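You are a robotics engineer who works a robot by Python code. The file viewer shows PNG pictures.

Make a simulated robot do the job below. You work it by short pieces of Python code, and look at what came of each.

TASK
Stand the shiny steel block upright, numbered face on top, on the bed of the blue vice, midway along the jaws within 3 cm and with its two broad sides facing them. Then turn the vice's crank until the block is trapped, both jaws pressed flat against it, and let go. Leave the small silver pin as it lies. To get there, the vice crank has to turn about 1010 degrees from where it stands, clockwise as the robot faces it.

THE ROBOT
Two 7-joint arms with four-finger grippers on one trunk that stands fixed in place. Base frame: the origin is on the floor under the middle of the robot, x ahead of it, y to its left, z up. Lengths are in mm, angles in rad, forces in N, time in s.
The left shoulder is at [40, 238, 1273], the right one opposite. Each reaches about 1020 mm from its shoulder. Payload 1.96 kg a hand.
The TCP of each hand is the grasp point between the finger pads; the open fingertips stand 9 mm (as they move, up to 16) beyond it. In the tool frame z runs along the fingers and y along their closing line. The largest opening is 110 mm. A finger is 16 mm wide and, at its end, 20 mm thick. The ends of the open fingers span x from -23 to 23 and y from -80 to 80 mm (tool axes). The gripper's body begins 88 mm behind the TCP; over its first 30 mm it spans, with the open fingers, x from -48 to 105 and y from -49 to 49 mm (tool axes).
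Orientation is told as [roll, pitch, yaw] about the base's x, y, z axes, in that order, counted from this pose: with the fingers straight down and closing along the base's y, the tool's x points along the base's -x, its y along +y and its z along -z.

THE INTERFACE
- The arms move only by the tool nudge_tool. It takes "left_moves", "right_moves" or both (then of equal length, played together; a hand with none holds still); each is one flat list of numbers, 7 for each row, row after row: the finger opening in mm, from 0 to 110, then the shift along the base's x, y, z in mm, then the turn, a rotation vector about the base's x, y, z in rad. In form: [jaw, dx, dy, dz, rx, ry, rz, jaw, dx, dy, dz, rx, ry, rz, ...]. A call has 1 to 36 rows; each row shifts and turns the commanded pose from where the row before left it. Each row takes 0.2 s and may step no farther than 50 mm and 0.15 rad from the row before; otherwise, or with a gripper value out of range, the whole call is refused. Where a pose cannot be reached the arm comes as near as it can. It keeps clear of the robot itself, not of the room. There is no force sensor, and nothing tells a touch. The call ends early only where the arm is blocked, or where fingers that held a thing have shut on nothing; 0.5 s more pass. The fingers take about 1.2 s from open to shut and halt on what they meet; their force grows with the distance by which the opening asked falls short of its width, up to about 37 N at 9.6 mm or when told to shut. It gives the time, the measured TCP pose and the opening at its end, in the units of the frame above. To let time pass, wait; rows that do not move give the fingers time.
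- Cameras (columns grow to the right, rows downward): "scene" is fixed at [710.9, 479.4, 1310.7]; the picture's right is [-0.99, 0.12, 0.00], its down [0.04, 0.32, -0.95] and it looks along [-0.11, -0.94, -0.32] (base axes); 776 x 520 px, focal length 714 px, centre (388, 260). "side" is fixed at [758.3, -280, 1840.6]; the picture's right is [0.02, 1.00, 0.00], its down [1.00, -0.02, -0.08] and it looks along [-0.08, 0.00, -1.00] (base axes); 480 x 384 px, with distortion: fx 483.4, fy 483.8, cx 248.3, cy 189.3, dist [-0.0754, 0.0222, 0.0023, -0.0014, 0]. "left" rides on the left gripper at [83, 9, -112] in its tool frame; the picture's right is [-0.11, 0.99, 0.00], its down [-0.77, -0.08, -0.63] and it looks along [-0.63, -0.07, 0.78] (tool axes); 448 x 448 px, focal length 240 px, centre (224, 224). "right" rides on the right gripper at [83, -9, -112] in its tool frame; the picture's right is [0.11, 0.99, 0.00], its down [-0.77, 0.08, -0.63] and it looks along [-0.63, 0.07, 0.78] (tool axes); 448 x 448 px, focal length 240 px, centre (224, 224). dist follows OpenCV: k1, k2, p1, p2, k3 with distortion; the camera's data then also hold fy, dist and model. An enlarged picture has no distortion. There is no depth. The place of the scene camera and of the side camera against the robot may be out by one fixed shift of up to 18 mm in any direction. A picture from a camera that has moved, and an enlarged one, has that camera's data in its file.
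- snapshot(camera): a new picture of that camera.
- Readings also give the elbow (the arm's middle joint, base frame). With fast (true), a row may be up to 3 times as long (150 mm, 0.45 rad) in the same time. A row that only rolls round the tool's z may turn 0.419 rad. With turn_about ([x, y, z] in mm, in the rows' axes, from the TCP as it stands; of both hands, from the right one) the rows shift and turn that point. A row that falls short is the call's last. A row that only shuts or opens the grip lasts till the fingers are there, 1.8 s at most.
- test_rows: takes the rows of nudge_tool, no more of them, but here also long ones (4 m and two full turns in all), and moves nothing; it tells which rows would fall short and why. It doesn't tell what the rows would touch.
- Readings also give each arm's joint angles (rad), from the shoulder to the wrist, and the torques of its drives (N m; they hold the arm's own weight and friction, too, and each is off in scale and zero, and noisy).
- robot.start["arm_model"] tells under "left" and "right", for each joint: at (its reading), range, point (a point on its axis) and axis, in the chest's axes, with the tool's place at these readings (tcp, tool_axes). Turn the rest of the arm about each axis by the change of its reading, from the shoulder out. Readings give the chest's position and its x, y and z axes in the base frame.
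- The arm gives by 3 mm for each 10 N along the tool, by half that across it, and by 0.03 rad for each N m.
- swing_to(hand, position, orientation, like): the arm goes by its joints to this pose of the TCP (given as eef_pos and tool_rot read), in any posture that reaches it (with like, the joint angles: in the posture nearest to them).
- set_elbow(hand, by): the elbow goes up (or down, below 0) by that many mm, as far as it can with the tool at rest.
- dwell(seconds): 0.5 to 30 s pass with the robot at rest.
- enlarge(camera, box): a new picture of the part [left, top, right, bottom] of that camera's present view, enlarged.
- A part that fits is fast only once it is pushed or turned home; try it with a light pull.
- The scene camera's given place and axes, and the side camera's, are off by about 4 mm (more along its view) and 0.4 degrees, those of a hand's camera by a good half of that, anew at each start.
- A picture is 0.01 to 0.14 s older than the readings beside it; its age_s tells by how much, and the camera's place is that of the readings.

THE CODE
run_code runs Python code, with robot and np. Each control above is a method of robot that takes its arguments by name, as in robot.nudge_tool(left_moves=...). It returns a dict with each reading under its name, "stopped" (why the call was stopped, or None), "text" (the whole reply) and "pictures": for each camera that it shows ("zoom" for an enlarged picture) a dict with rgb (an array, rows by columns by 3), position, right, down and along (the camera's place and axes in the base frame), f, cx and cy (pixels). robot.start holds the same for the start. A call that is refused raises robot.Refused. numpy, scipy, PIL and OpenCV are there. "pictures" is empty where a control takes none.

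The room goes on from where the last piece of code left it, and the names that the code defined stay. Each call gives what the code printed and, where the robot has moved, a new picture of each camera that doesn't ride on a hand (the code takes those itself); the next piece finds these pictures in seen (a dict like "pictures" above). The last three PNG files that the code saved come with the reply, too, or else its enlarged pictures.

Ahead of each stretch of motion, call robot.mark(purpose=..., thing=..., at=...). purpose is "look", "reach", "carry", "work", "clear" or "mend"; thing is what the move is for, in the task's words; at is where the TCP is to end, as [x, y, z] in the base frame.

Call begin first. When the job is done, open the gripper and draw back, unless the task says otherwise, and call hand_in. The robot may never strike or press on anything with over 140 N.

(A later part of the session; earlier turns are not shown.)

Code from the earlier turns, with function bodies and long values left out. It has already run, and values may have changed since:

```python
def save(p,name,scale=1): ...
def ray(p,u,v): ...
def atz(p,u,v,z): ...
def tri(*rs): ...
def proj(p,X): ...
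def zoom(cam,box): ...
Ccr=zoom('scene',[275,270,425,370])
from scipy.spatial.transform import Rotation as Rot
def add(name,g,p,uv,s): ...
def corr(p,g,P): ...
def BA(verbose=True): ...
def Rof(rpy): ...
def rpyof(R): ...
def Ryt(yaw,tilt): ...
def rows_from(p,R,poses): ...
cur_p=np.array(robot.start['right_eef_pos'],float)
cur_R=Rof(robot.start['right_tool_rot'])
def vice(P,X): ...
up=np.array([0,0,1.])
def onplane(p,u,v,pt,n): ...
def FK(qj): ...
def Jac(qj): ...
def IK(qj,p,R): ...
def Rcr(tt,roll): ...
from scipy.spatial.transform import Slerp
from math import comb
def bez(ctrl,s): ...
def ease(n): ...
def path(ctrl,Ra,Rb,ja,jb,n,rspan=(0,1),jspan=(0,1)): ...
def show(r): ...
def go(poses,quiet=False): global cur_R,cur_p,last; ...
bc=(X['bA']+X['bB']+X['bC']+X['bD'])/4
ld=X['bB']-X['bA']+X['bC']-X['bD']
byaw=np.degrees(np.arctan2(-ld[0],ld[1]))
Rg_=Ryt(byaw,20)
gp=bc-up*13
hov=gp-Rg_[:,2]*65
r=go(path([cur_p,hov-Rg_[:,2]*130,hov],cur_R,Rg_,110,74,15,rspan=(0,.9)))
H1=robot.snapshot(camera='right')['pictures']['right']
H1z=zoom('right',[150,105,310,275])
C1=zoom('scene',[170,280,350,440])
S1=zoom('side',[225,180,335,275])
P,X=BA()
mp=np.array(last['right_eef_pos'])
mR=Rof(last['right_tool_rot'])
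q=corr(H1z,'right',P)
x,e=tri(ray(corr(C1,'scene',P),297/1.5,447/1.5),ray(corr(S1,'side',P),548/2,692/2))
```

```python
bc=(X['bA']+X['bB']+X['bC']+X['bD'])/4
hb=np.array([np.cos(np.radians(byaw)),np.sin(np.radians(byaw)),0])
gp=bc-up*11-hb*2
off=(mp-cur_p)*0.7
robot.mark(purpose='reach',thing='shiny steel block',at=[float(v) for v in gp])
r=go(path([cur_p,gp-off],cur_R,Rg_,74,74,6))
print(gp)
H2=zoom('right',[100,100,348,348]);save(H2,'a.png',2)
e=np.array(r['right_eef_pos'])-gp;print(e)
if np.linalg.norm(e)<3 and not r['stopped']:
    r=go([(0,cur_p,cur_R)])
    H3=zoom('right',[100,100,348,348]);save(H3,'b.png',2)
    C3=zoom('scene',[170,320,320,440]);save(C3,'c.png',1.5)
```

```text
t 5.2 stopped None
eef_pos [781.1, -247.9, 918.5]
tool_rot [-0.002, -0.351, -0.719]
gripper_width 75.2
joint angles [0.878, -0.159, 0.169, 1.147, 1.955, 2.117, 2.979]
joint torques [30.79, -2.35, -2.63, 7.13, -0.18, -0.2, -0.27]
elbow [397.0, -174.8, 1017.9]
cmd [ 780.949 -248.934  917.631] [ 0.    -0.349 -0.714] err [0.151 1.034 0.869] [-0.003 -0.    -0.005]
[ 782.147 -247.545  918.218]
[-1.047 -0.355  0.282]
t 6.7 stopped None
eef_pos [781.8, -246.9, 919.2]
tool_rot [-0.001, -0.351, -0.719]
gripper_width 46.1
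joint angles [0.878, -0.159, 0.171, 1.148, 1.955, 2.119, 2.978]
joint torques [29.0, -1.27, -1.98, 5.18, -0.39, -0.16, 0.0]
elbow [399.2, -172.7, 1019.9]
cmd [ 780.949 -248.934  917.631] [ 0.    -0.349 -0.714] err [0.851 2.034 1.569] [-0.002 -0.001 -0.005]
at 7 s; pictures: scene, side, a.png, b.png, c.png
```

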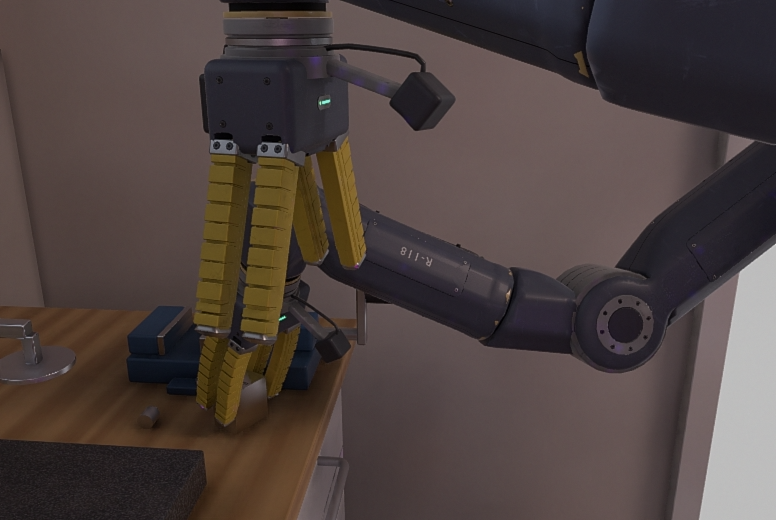

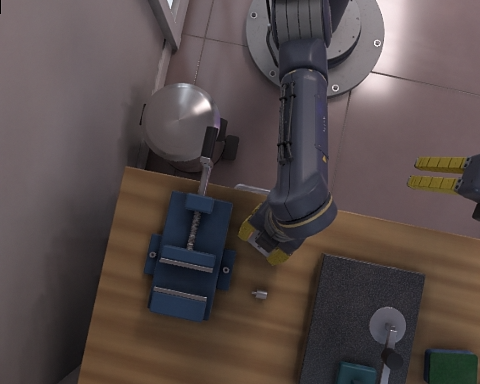

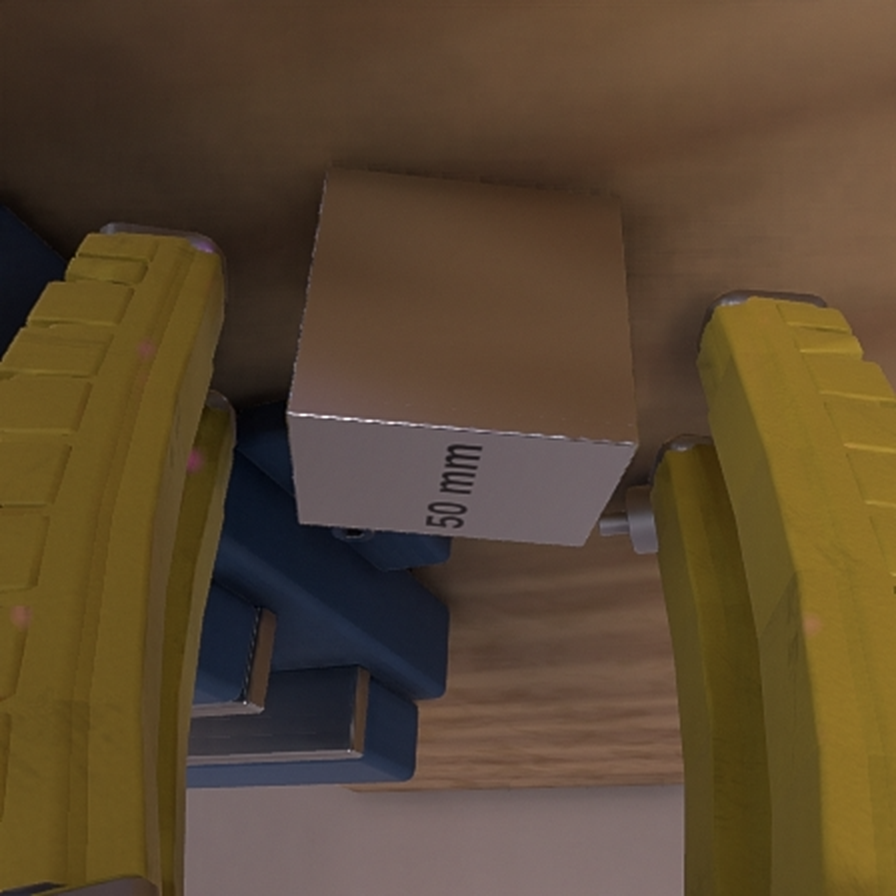

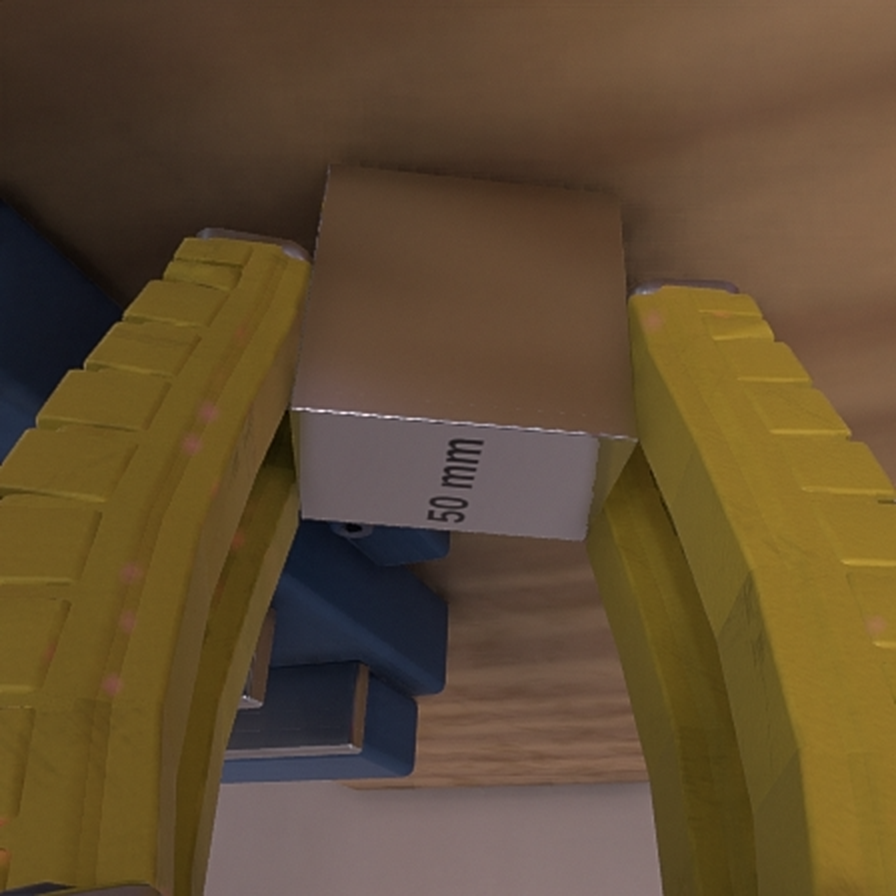

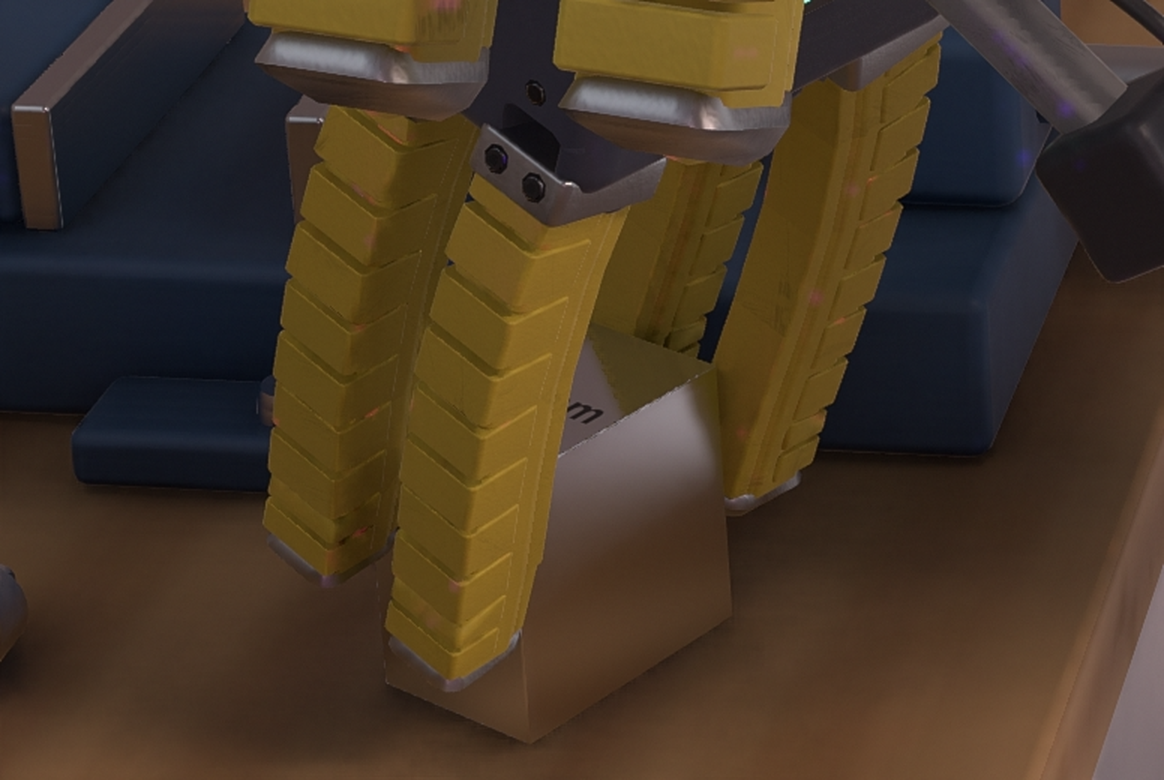

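```python
for n,uv in dict(bA=(287,412),bB=(637,444),bC=(583,546),bD=(299,523),bA0=(328,166),bB0=(619,198),fixL=(350,751),movL=(261,712),pintip=(601,525)).items(): add(n,'right',H2,uv,2)
P,X=BA(False);mid=vice(P,X);bc=(X['bA']+X['bB']+X['bC']+X['bD'])/4;print(mid,bc,X['bA0'],X['fixL0'],X['hend'])
vy=np.radians(-12.8);ax=np.array([np.cos(vy),np.sin(vy),0]);lat=np.array([-np.sin(vy),np.cos(vy),0])
gmp=np.array(last['right_eef_pos']);gmR=Rof(last['right_tool_rot'])
bt={k:gmR.T@(X[k]-gmp) for k in X if k[0]=='b' and k[1] in 'ABCD'}
btc=gmR.T@(bc-gmp);print(btc)
Rp=Ryt(-12.8,20)
tc=mid-ax*21;tc[2]=914+49.5
pp=tc-Rp@btc;print(pp)
hv=pp+up*42-np.array([.8,1.5,0])
robot.mark(purpose='carry',thing='shiny steel block',at=[float(v) for v in pp])
pth=path([cur_p,cur_p+up*110,cur_p*.8+hv*.2+up*90,hv+up*32-ax*10,hv],cur_R,Rp,0,0,15,rspan=(.15,.9))
for j,p,R in pth:print(((p-mid)@ax).round(),((p-mid)@lat).round(),(p[2]-39).round())
r=go(pth)
H4=zoom('right',[100,100,348,348]);save(H4,'a.png',2)
C4=zoom('scene',[115,270,265,370]);save(C4,'b.png',1.5)
S4=zoom('side',[125,235,235,323]);save(S4,'c.png',2)
```

```text
yaws -12.660689028379046 -13.022699030287884 -12.892733956798839
[ 872.277 -402.86   939.3  ] [ 783.706 -248.41   928.904] [ 754.428 -255.536  879.601] [ 883.112 -354.59   914.049] [ 578.302 -335.57   986.679]
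[-5.617  0.111 -8.277]
[ 849.388 -397.773  953.801]
-123.0 130.0 883.0
-123.0 130.0 893.0
-122.0 129.0 910.0
-120.0 126.0 930.0
-116.0 120.0 948.0
-109.0 110.0 963.0
-99.0 95.0 973.0
-88.0 80.0 978.0
-76.0 64.0 980.0
-65.0 47.0 980.0
-53.0 31.0 978.0
-41.0 16.0 974.0
-31.0 4.0 968.0
-25.0 -1.0 960.0
-24.0 -2.0 957.0
t 10.1 stopped None
eef_pos [848.4, -397.2, 997.8]
tool_rot [-0.003, -0.351, -0.222]
gripper_width 45.6
joint angles [1.14, 0.084, 0.319, 0.822, 2.269, 1.932, 2.431]
joint torques [40.77, 2.67, -3.83, 9.48, -0.02, -0.36, -0.21]
elbow [451.1, -286.8, 1115.5]
cmd [ 848.588 -399.273  995.801] [-0.    -0.349 -0.223] err [-0.188  2.073  1.999] [-0.003 -0.001  0.   ]
at 10 s; pictures: scene, side, a.png, b.png, c.png
```

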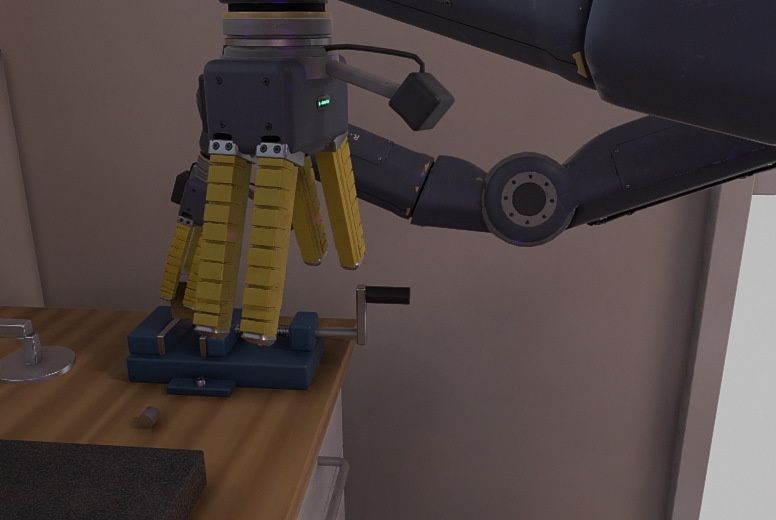

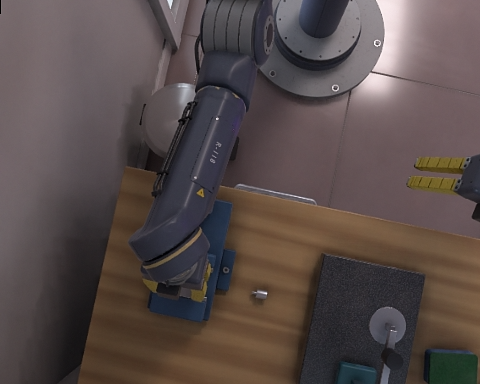

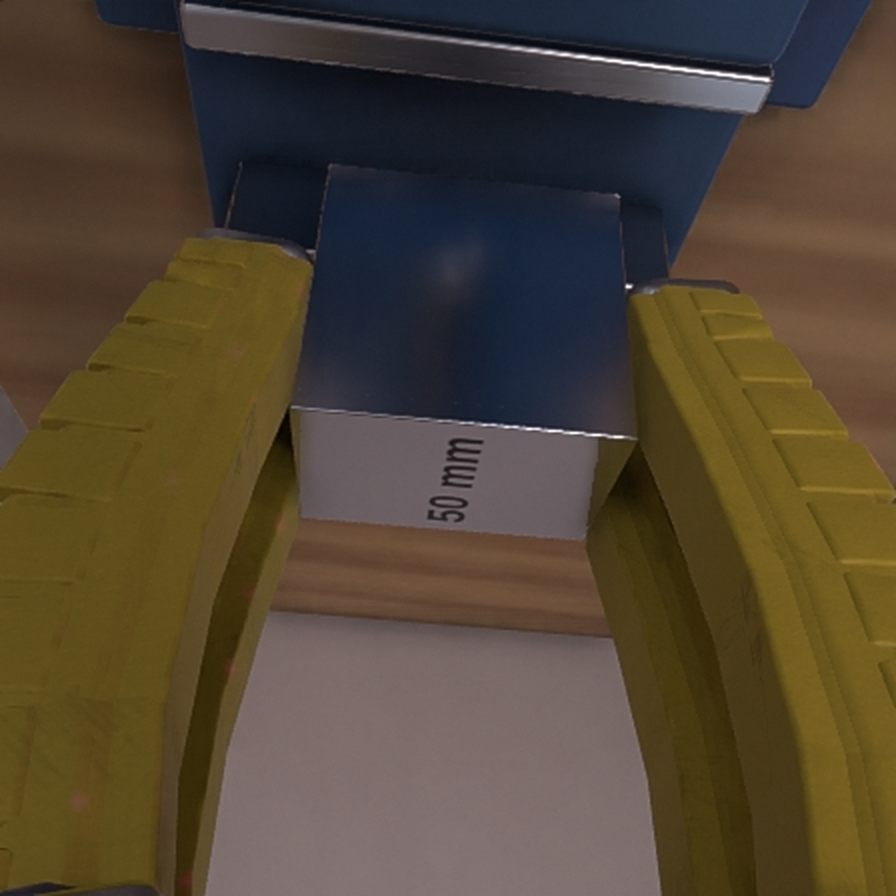

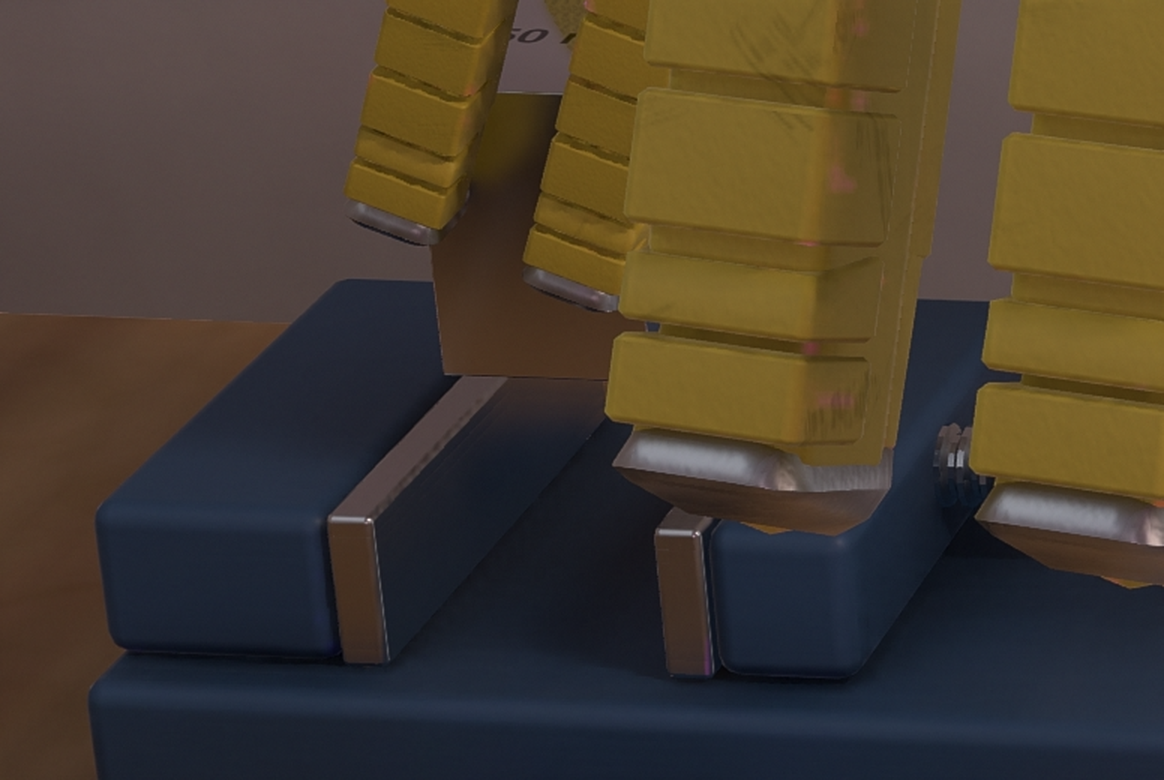

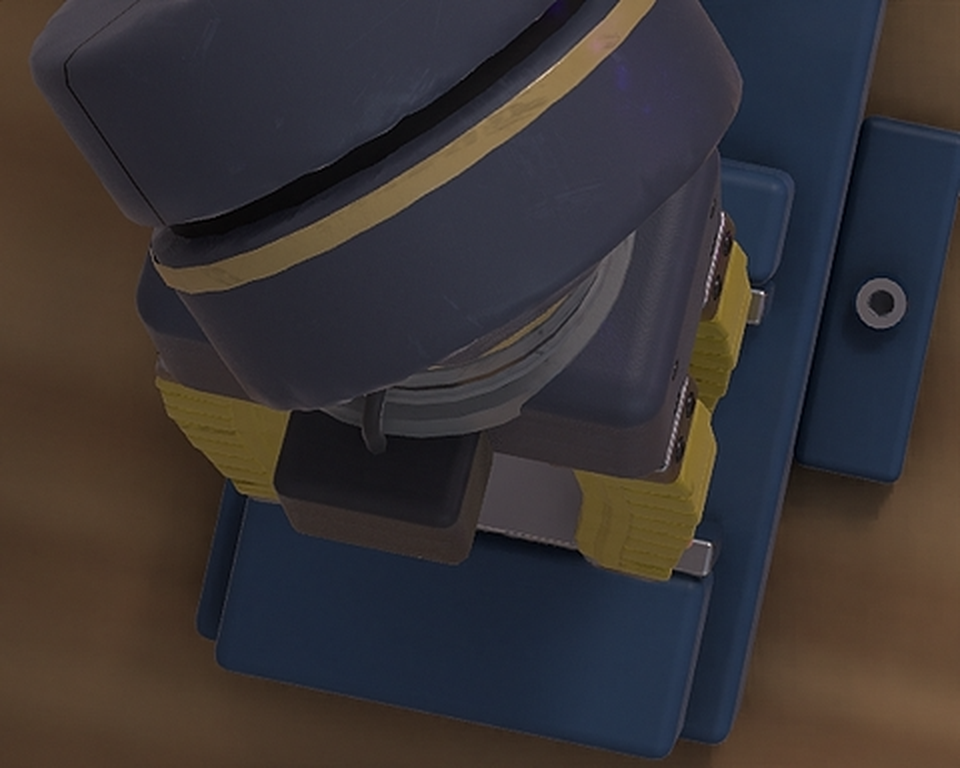

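```python
def V(x): return np.array([(x-mid)@ax,(x-mid)@lat,x[2]])
mp=np.array(last['right_eef_pos']);mR=Rof(last['right_tool_rot'])
for k in bt: 
    w=mp+mR@bt[k];print(k,V(w),(proj(corr(C4,'scene',P),w)*1.5).round(),(proj(corr(S4,'side',P),w)*2).round(),(proj(corr(H4,'right',P),w)*2).round())
q=corr(H4,'right',P)
for uv,z in [((188,46),940),((759,114),940),((241,162),914),((663,208),914)]: print(V(atz(q,uv[0]/2,uv[1]/2,z)))
print('scene corner',V(onplane(corr(C4,'scene',P),444/1.5,374/1.5,mid+lat*25,lat)))
print('side edge',V(atz(corr(S4,'side',P),480/2,529/2,1007.5)),V(atz(corr(S4,'side',P),577/2,548/2,1007.5)))
for uv in [(350,214),(425,245),(523,278),(605,311)]:print('tip',V(onplane(corr(C4,'scene',P),uv[0]/1.5,uv[1]/1.5,mid+lat*42,lat)))
print(V(X['movL']))
```

```text
bA [ -39.298  -24.366 1007.554] [736. -29.] [359. 317.] [276. 411.]
bA0 [-39.428 -24.382 958.247] [759. 246.] [399. 295.] [320. 163.]
bB [ -39.408   24.888 1007.461] [632.  74.] [604. 367.] [630. 442.]
bB0 [-39.55   24.883 958.146] [659. 361.] [630. 342.] [611. 195.]
bC [  -5.044   25.224 1007.457] [422.  67.] [570. 541.] [577. 545.]
bC0 [ -5.053  25.115 958.156] [451. 352.] [597. 507.] [568. 324.]
bD [  -4.689  -24.272 1007.542] [534. -36.] [322. 492.] [291. 522.]
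bD0 [ -4.685 -24.278 958.268] [560. 238.] [364. 461.] [325. 301.]
[-45.388 -48.679 940.   ]
[-45.273  50.933 940.   ]
[  1.662 -48.89  914.   ]
[  1.525  50.797 914.   ]
scene corner [ -3.402  25.    954.233]
side edge [  -3.892    7.513 1007.5  ] [  -4.074   26.901 1007.5  ]
tip [  1.769  42.    988.655]
tip [ -9.963  42.    983.905]
tip [-25.43   42.    978.973]
tip [-38.294  42.    973.924]
[-46.443  49.738 939.986]
at 10 s; pictures: none, as the robot has not moved
```

```python
tgt=cur_p-up*42.5+ax*0.7
robot.mark(purpose='carry',thing='shiny steel block',at=[float(v) for v in tgt])
p0=cur_p.copy()
r=go([(0,p0+(tgt-p0)*s,Rp) for s in [.08,.25,.46,.66,.82,.93,1]])
H5=zoom('right',[100,100,348,348]);save(H5,'a.png',2)
C5=zoom('scene',[125,283,255,370]);save(C5,'b.png',1.5)
```

```text
t 11.8 stopped None
eef_pos [850.0, -397.5, 953.8]
tool_rot [-0.002, -0.354, -0.223]
gripper_width 45.6
joint angles [1.108, 0.073, 0.374, 0.775, 2.293, 1.81, 2.478]
joint torques [37.58, 2.83, -2.92, 8.97, 0.13, -0.19, -0.11]
elbow [446.2, -279.0, 1104.2]
cmd [ 849.271 -399.429  953.301] [-0.    -0.349 -0.223] err [0.729 1.929 0.499] [-0.003 -0.004 -0.   ]
at 12 s; pictures: scene, side, a.png, b.png
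```

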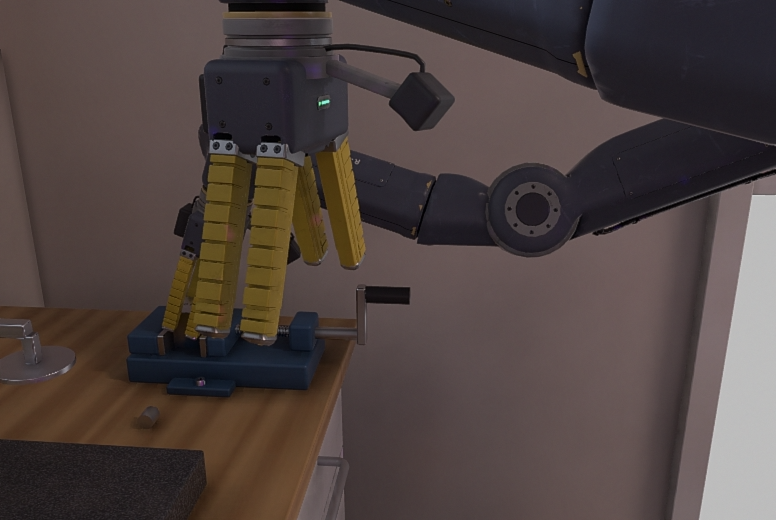

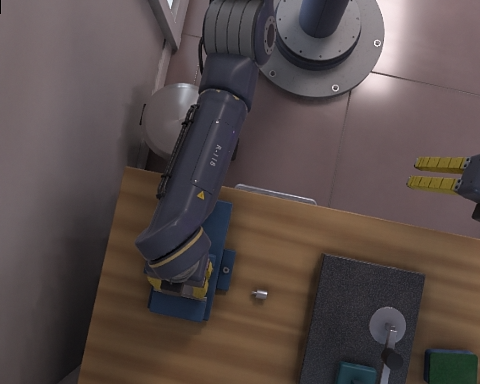

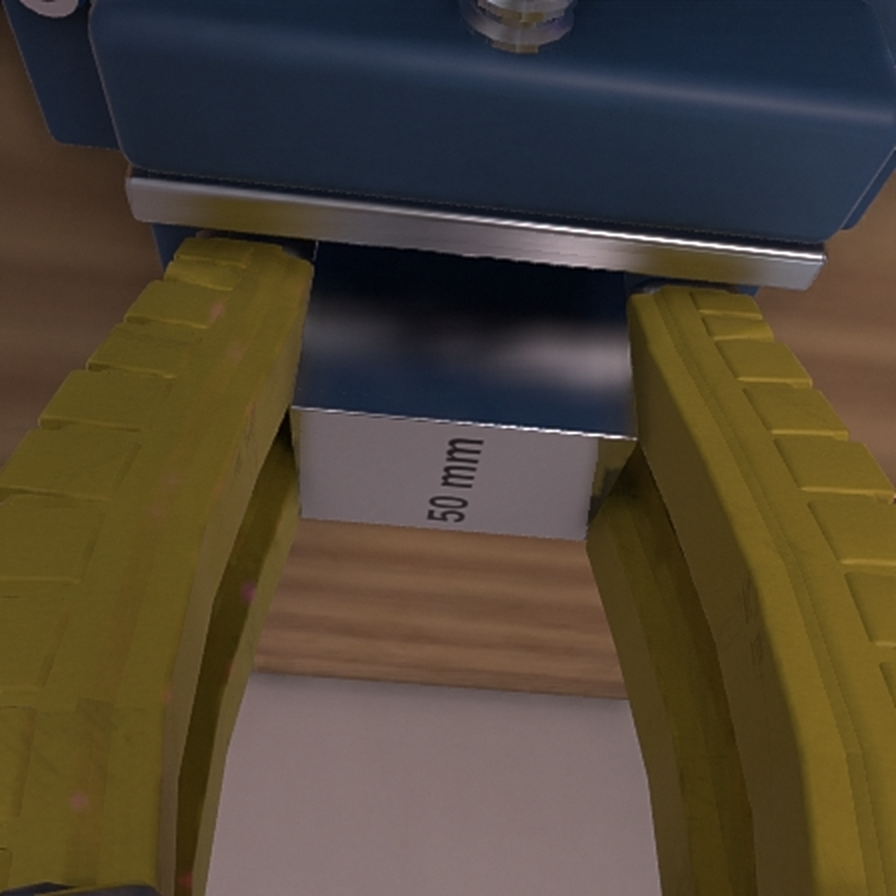

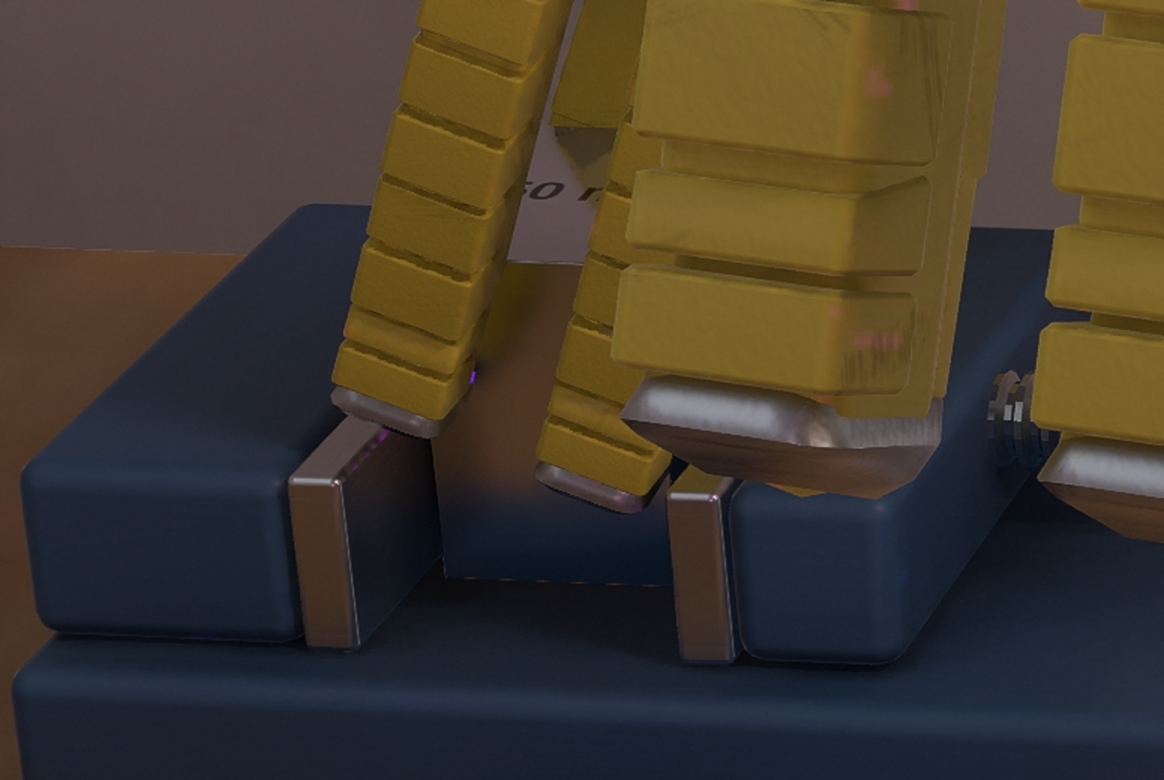

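```python
q=corr(C5,'scene',P)
print('foot',V(onplane(q,445/1.5,576/1.5,mid+lat*25,lat)),'jaw foot',V(onplane(q,361/1.5,650/1.5,mid+lat*49.5,lat)),'jaw top',V(onplane(q,343/1.5,479/1.5,mid+lat*49.5,lat)))
print('body foot',V(onplane(q,170/1.5,638/1.5,mid+lat*48.5,lat)))
print('hend',V(X['hend']),'armtop',V(X['armtop']))
qq=corr(Ccr,'scene',P)
for n,uv in dict(shaftarm=(637,501),shaftnut=(322,489),hend=(1048,203),hbase=(708,193),htop=(900,130),hbot=(900,266)).items():
    print(n,V(onplane(qq,uv[0]/1.5,uv[1]/1.5,mid,lat)))
def W(a,l,z): x=mid+ax*a+lat*l;x[2]=z;return x
def Rcr(tt,roll): return Ryt(-12.8,tt)@Rot.from_rotvec([0,0,np.radians(roll)]).as_matrix()
for roll in [-45,-55,-70,-90]:
    Rc=Rcr(90,roll)
    pre=W(-345,0,987)
    p1=cur_p-Rp[:,2]*0+up*75-ax*12
    A=[(70,cur_p+up*30,Rp),(70,p1,Rp)]+path([p1,p1+up*40-ax*20,W(-300,0,1090),W(-390,0,1040),pre],Rp,Rc,70,44,16)
    B=[(44,W(-280,0,987),Rc)]+[(44,W(-280,-55*np.sin(a),932+55*np.cos(a)),Rc) for a in np.radians(np.arange(45,721,45))]
    print(roll,robot.test_rows(right_moves=rows_from(cur_p,cur_R,A+B))['text'])
    if roll==-70:
      qj=last['right_joint angles']
      for j,p,R in (A+B)[:27]:
        qj,e=IK(qj,p,R);print(V(p).round(),V(p+R@np.array([105,-9,-112])).round(),qj.round(2),round(e,4),FK(qj)[2][3].round())
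```

```text
foot [ -2.695  25.    913.529] jaw foot [ -0.298  49.5   913.831] jaw top [ -0.37   49.5   939.877]
body foot [ 27.697  48.5   913.737]
hend [-301.578    0.488  986.679] armtop [-240.909    0.746  996.305]
shaftarm [-234.214    0.     931.399]
shaftnut [-181.869    0.     931.034]
hend [-300.967    0.     986.653]
hbase [-246.328    0.     986.079]
htop [-277.216    0.     998.141]
hbot [-277.309    0.     974.79 ]
-45 every row is in reach
-55 every row is in reach
-70 every row is in reach
[-23.  -2. 983.] [-160.  -11. 1053.] [1.14 0.08 0.35 0.8  2.27 1.89 2.44] 0.0 [ 452. -285. 1116.]
[ -35.   -2. 1028.] [-172.  -11. 1098.] [1.14 0.08 0.3  0.91 2.21 2.07 2.35] 0.0 [ 453. -286. 1119.]
[ -39.   -2. 1033.] [-177.  -11. 1100.] [1.13 0.08 0.28 0.96 2.2  2.1  2.33] 0.0 [ 451. -284. 1112.]
[ -51.   -2. 1041.] [-191.  -13. 1103.] [1.07 0.08 0.24 1.09 2.17 2.16 2.26] 0.0 [ 442. -280. 1090.]
[ -74.   -2. 1050.] [-218.  -15. 1102.] [0.98 0.07 0.19 1.29 2.13 2.23 2.17] 0.0 [ 425. -278. 1055.]
[-102.   -1. 1056.] [-248.  -20. 1098.] [0.89 0.08 0.13 1.49 2.1  2.27 2.08] 0.0 [ 403. -278. 1021.]
[-129.   -1. 1060.] [-278.  -25. 1092.] [0.8  0.08 0.09 1.66 2.09 2.28 2.02] 0.0 [ 379. -279.  990.]
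[-158.   -1. 1063.] [-307.  -31. 1085.] [0.72 0.09 0.06 1.81 2.09 2.25 1.98] 0.0 [ 354. -281.  962.]
[-186.   -1. 1064.] [-335.  -37. 1077.] [0.63 0.1  0.03 1.95 2.11 2.19 1.96] 0.0 [ 325. -283.  936.]
[-214.   -1. 1064.] [-361.  -45. 1068.] [ 0.54  0.11 -0.    2.08  2.14  2.11  1.95] 0.0 [ 294. -287.  912.]
[-242.   -1. 1062.] [-387.  -53. 1059.] [ 0.44  0.13 -0.03  2.19  2.18  2.    1.96] 0.0 [ 258. -293.  890.]
[-270.   -0. 1059.] [-411.  -61. 1048.] [ 0.34  0.15 -0.05  2.28  2.23  1.87  1.99] 0.0001 [ 217. -302.  871.]
[-298.   -0. 1053.] [-434.  -70. 1037.] [ 0.23  0.18 -0.08  2.36  2.29  1.71  2.04] 0.0001 [ 171. -315.  855.]
[-325.   -0. 1044.] [-455.  -79. 1023.] [ 0.11  0.22 -0.1   2.41  2.33  1.52  2.12] 0.0001 [ 119. -330.  846.]
[-348.   -0. 1028.] [-472.  -88. 1003.] [-0.02  0.26 -0.12  2.42  2.35  1.28  2.23] 0.0001 [  63. -347.  843.]
[-355.   -0. 1005.] [-472.  -95.  979.] [-0.11  0.29 -0.13  2.37  2.35  1.04  2.35] 0.0 [  24. -360.  846.]
[-348.   -0.  991.] [-462. -100.  964.] [-0.14  0.3  -0.12  2.31  2.34  0.9   2.43] 0.0001 [  13. -366.  848.]
[-345.    0.  987.] [-457. -102.  960.] [-0.15  0.3  -0.12  2.28  2.34  0.85  2.46] 0.0 [  11. -368.  849.]
[-280.    0.  987.] [-392. -102.  960.] [-0.    0.33 -0.13  2.14  2.39  0.83  2.47] 0.0 [  72. -378.  852.]
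[-280.  -39.  971.] [-392. -141.  943.] [-0.05  0.39 -0.07  2.11  2.44  0.74  2.56] 0.0 [  50. -403.  860.]
[-280.  -55.  932.] [-392. -157.  905.] [-0.1   0.35 -0.02  2.02  2.42  0.58  2.65] 0.0 [  32. -392.  856.]
[-280.  -39.  893.] [-392. -141.  866.] [-0.11  0.25  0.    1.93  2.35  0.45  2.71] 0.0 [  28. -350.  843.]
[-280.    0.  877.] [-392. -102.  850.] [-0.09  0.15 -0.01  1.88  2.27  0.41  2.7 ] 0.0 [  35. -304.  833.]
[-280.   39.  893.] [-392.  -63.  866.] [-0.06  0.1  -0.06  1.91  2.24  0.49  2.63] 0.0 [  47. -282.  831.]
[-280.   55.  932.] [-392.  -47.  905.] [-0.02  0.13 -0.13  2.    2.27  0.64  2.52] 0.0 [  63. -292.  832.]
[-280.   39.  971.] [-392.  -63.  943.] [ 0.01  0.21 -0.14  2.09  2.34  0.78  2.43] 0.0 [  75. -325.  839.]
[-280.    0.  987.] [-392. -102.  960.] [-0.01  0.3  -0.11  2.14  2.42  0.81  2.43] 0.0 [  70. -368.  849.]
-90 every row is in reach
at 12 s; pictures: scene, side
```

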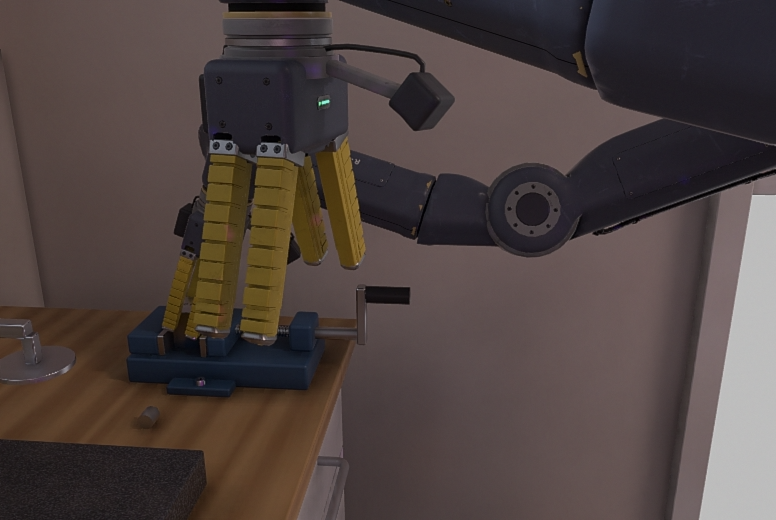

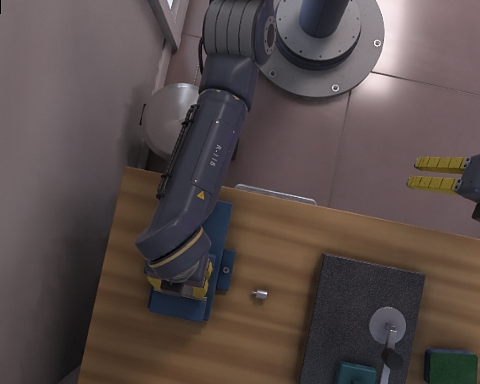

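```python
Rc=Rcr(90,-65)
pre=W(-335,-1.2,985.7)
pth=path([cur_p,cur_p+up*170-ax*10,W(-150,0,1080),W(-380,0,1170),W(-400,0,990),pre],Rp,Rc,70,50,22,rspan=(.13,.92),jspan=(.3,.8))
def clear(pth):
    pts=[]
    for z in np.linspace(-88,16,10):
        for x in(-23,0,23):
            for y in (-56,-40,-25,25,40,56):pts.append((x,y,z))
    for x in(-48,0,60,110):
        for y in(-49,0,49):
            for z in (-88,-110,-140):pts.append((x,y,z))
    pts=np.array(pts);out=[]
    for j,p,R in pth:
        v=np.array([V(w) for w in p+pts@R.T])
        da=np.maximum(0,np.maximum(-302-v[:,0],v[:,0]+235));dr=np.maximum(0,np.hypot(v[:,1],v[:,2]-986.5)-12)
        out.append(np.hypot(da,dr).min())
    return np.array(out)
cl=clear(pth);print(cl.round());print(np.array([V(p) for j,p,R in pth]).round().tolist())
assert cl.min()>18
robot.mark(purpose='clear',thing='shiny steel block',at=[float(v) for v in cur_p])
r=go([(70,cur_p,cur_R)])
assert r['right_gripper_width']>64
robot.mark(purpose='reach',thing="vice's crank",at=[float(v) for v in W(-274,0,986.5)])
r=go(pth)
H6=robot.snapshot(camera='right')['pictures']['right'];save(H6,'a.png',2)
C6=zoom('scene',[335,240,515,360]);save(C6,'b.png',1.5)
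S6=zoom('side',[135,240,245,328]);save(S6,'c.png',2.5)
```

```text
[75. 79. 83. 90. 90. 88. 84. 80. 73. 65. 61. 50. 44. 37. 29. 22. 31. 42.
 43. 35. 25. 21.]
[[-24.0, -2.0, 958.0], [-25.0, -2.0, 972.0], [-29.0, -2.0, 994.0], [-38.0, -2.0, 1019.0], [-52.0, -1.0, 1040.0], [-71.0, -1.0, 1058.0], [-93.0, -1.0, 1071.0], [-117.0, -1.0, 1081.0], [-142.0, -1.0, 1088.0], [-167.0, -1.0, 1092.0], [-193.0, -1.0, 1095.0], [-219.0, -0.0, 1095.0], [-245.0, -0.0, 1094.0], [-271.0, -0.0, 1090.0], [-296.0, -0.0, 1083.0], [-319.0, -0.0, 1073.0], [-341.0, -0.0, 1059.0], [-356.0, -0.0, 1038.0], [-361.0, -1.0, 1013.0], [-352.0, -1.0, 993.0], [-340.0, -1.0, 987.0], [-335.0, -1.0, 986.0]]
t 12.6 stopped None
eef_pos [848.8, -399.1, 953.3]
tool_rot [-0.002, -0.354, -0.223]
gripper_width 70.5
joint angles [1.11, 0.073, 0.374, 0.773, 2.295, 1.806, 2.48]
joint torques [34.01, 3.11, -2.91, 7.66, 0.16, -0.19, -0.06]
elbow [448.2, -282.8, 1103.9]
cmd [ 849.271 -399.429  953.301] [-0.    -0.349 -0.223] err [-0.471  0.329 -0.001] [-0.003 -0.004 -0.   ]
t 17.4 stopped None
eef_pos [546.2, -326.8, 987.1]
tool_rot [-1.571, -0.437, 1.348]
gripper_width 50.1
joint angles [-0.124, 0.288, -0.108, 2.26, 2.36, 0.831, 2.527]
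joint torques [6.48, 7.16, 2.87, 9.1, -0.41, -0.89, -0.04]
elbow [18.4, -362.0, 849.8]
cmd [ 545.336 -329.811  985.7  ] [-1.571 -0.436  1.347] err [0.864 3.011 1.4  ] [ 0.001 -0.     0.001]
at 17 s; pictures: scene, side, a.png, b.png, c.png
```

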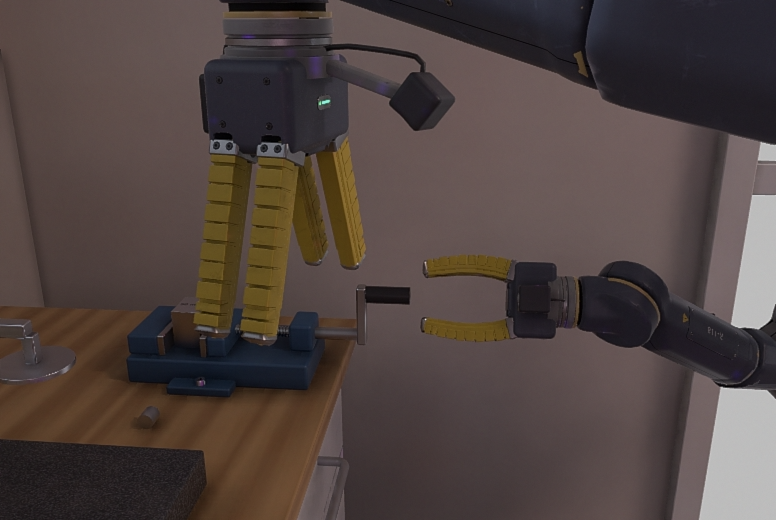

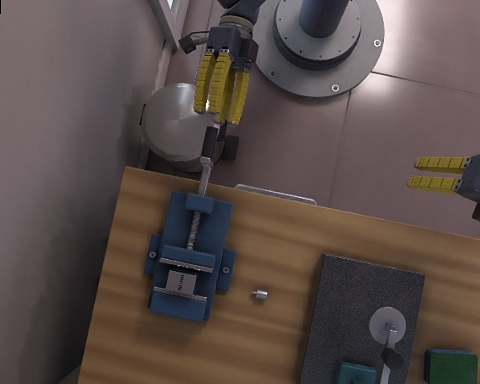

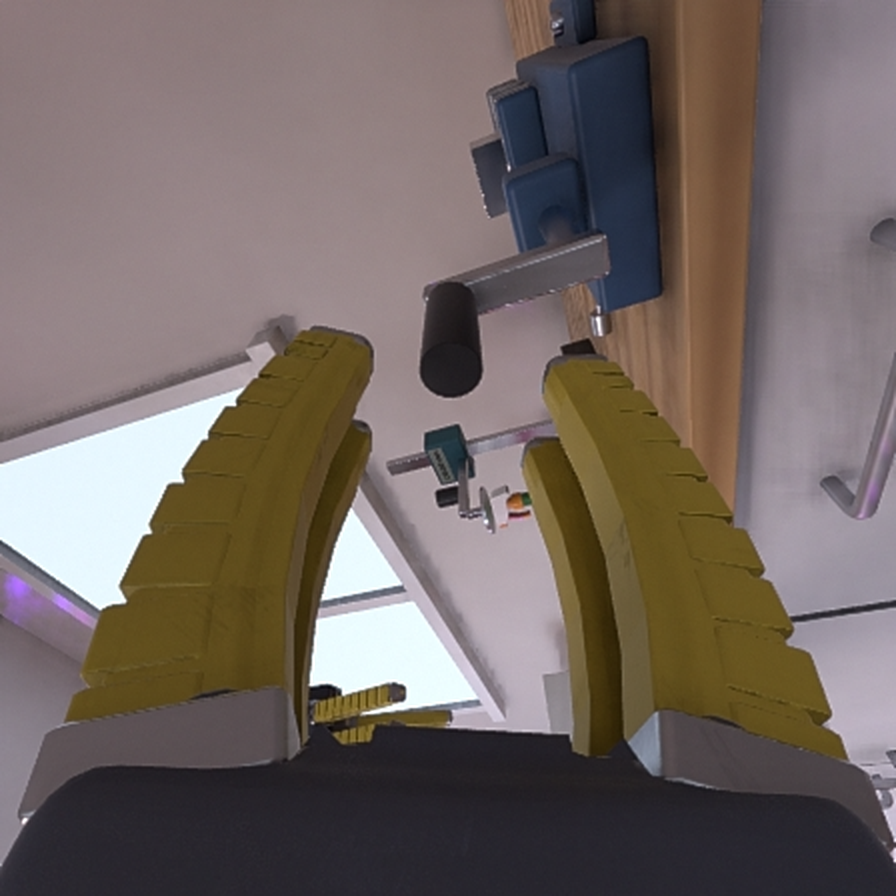

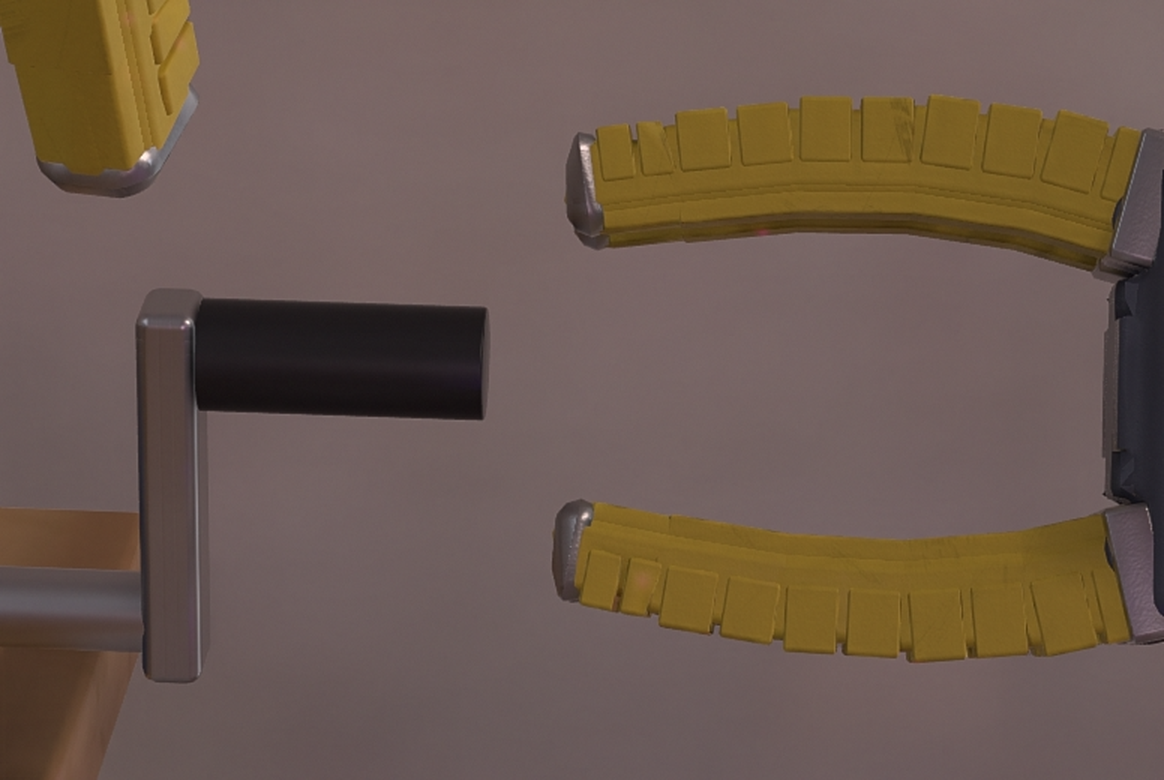

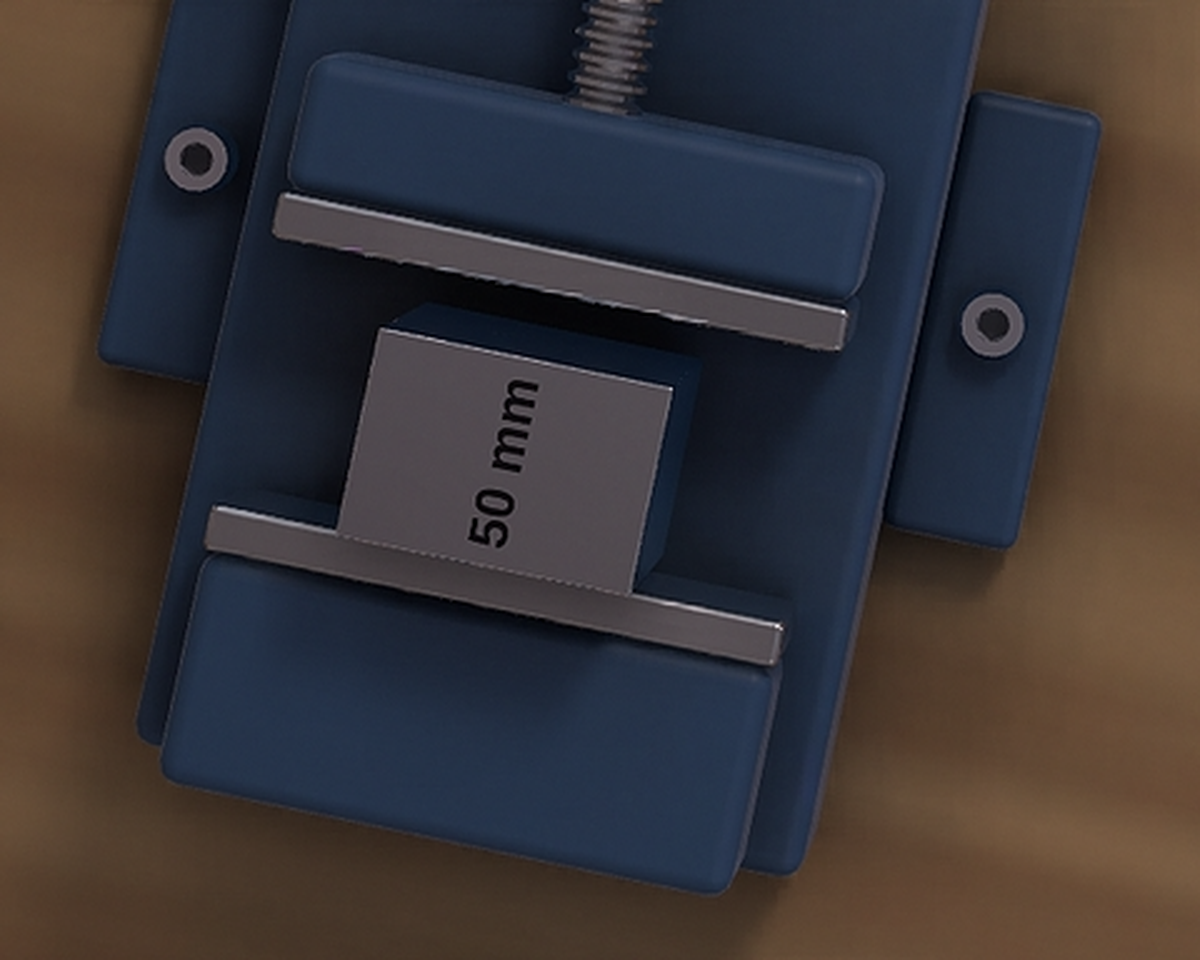

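```python
H6z=zoom('right',[160,90,320,250]);save(H6z,'a.png',2.5)
S6z=zoom('side',[165,90,270,174]);save(S6z,'b.png',2.5)
mp=np.array(last['right_eef_pos']);mR=Rof(last['right_tool_rot']);print(V(mp))
q=corr(H6z,'right',P)
print(proj(q,X['hend'])*2.5,proj(q,W(-246.3,0,931.3))*2.5)
q=corr(S6z,'side',P)
for x in(-23,-7,7,23):
    print(x,[(proj(q,mp+mR@np.array([x,y,14]))*2.5).round() for y in(-44,-24,24,44)])
q=corr(C6,'scene',P);print(proj(q,mp)*1.5,proj(q,mp+mR[:,2]*14)*1.5,proj(q,X['hend'])*1.5)
```

```text
[-334.825    1.928  987.1  ]
[435.098 682.283] [889.133 304.402]
-23 [array([570., 247.]), array([632., 286.]), array([772., 375.]), array([826., 409.])]
-7 [array([478., 239.]), array([542., 278.]), array([685., 366.]), array([741., 401.])]
7 [array([399., 232.]), array([464., 271.]), array([610., 359.]), array([667., 393.])]
23 [array([310., 224.]), array([376., 263.]), array([525., 351.]), array([583., 385.])]
[662.282 372.068] [588.68  369.182] [488.347 364.501]
at 17 s; pictures: a.png, b.png
```

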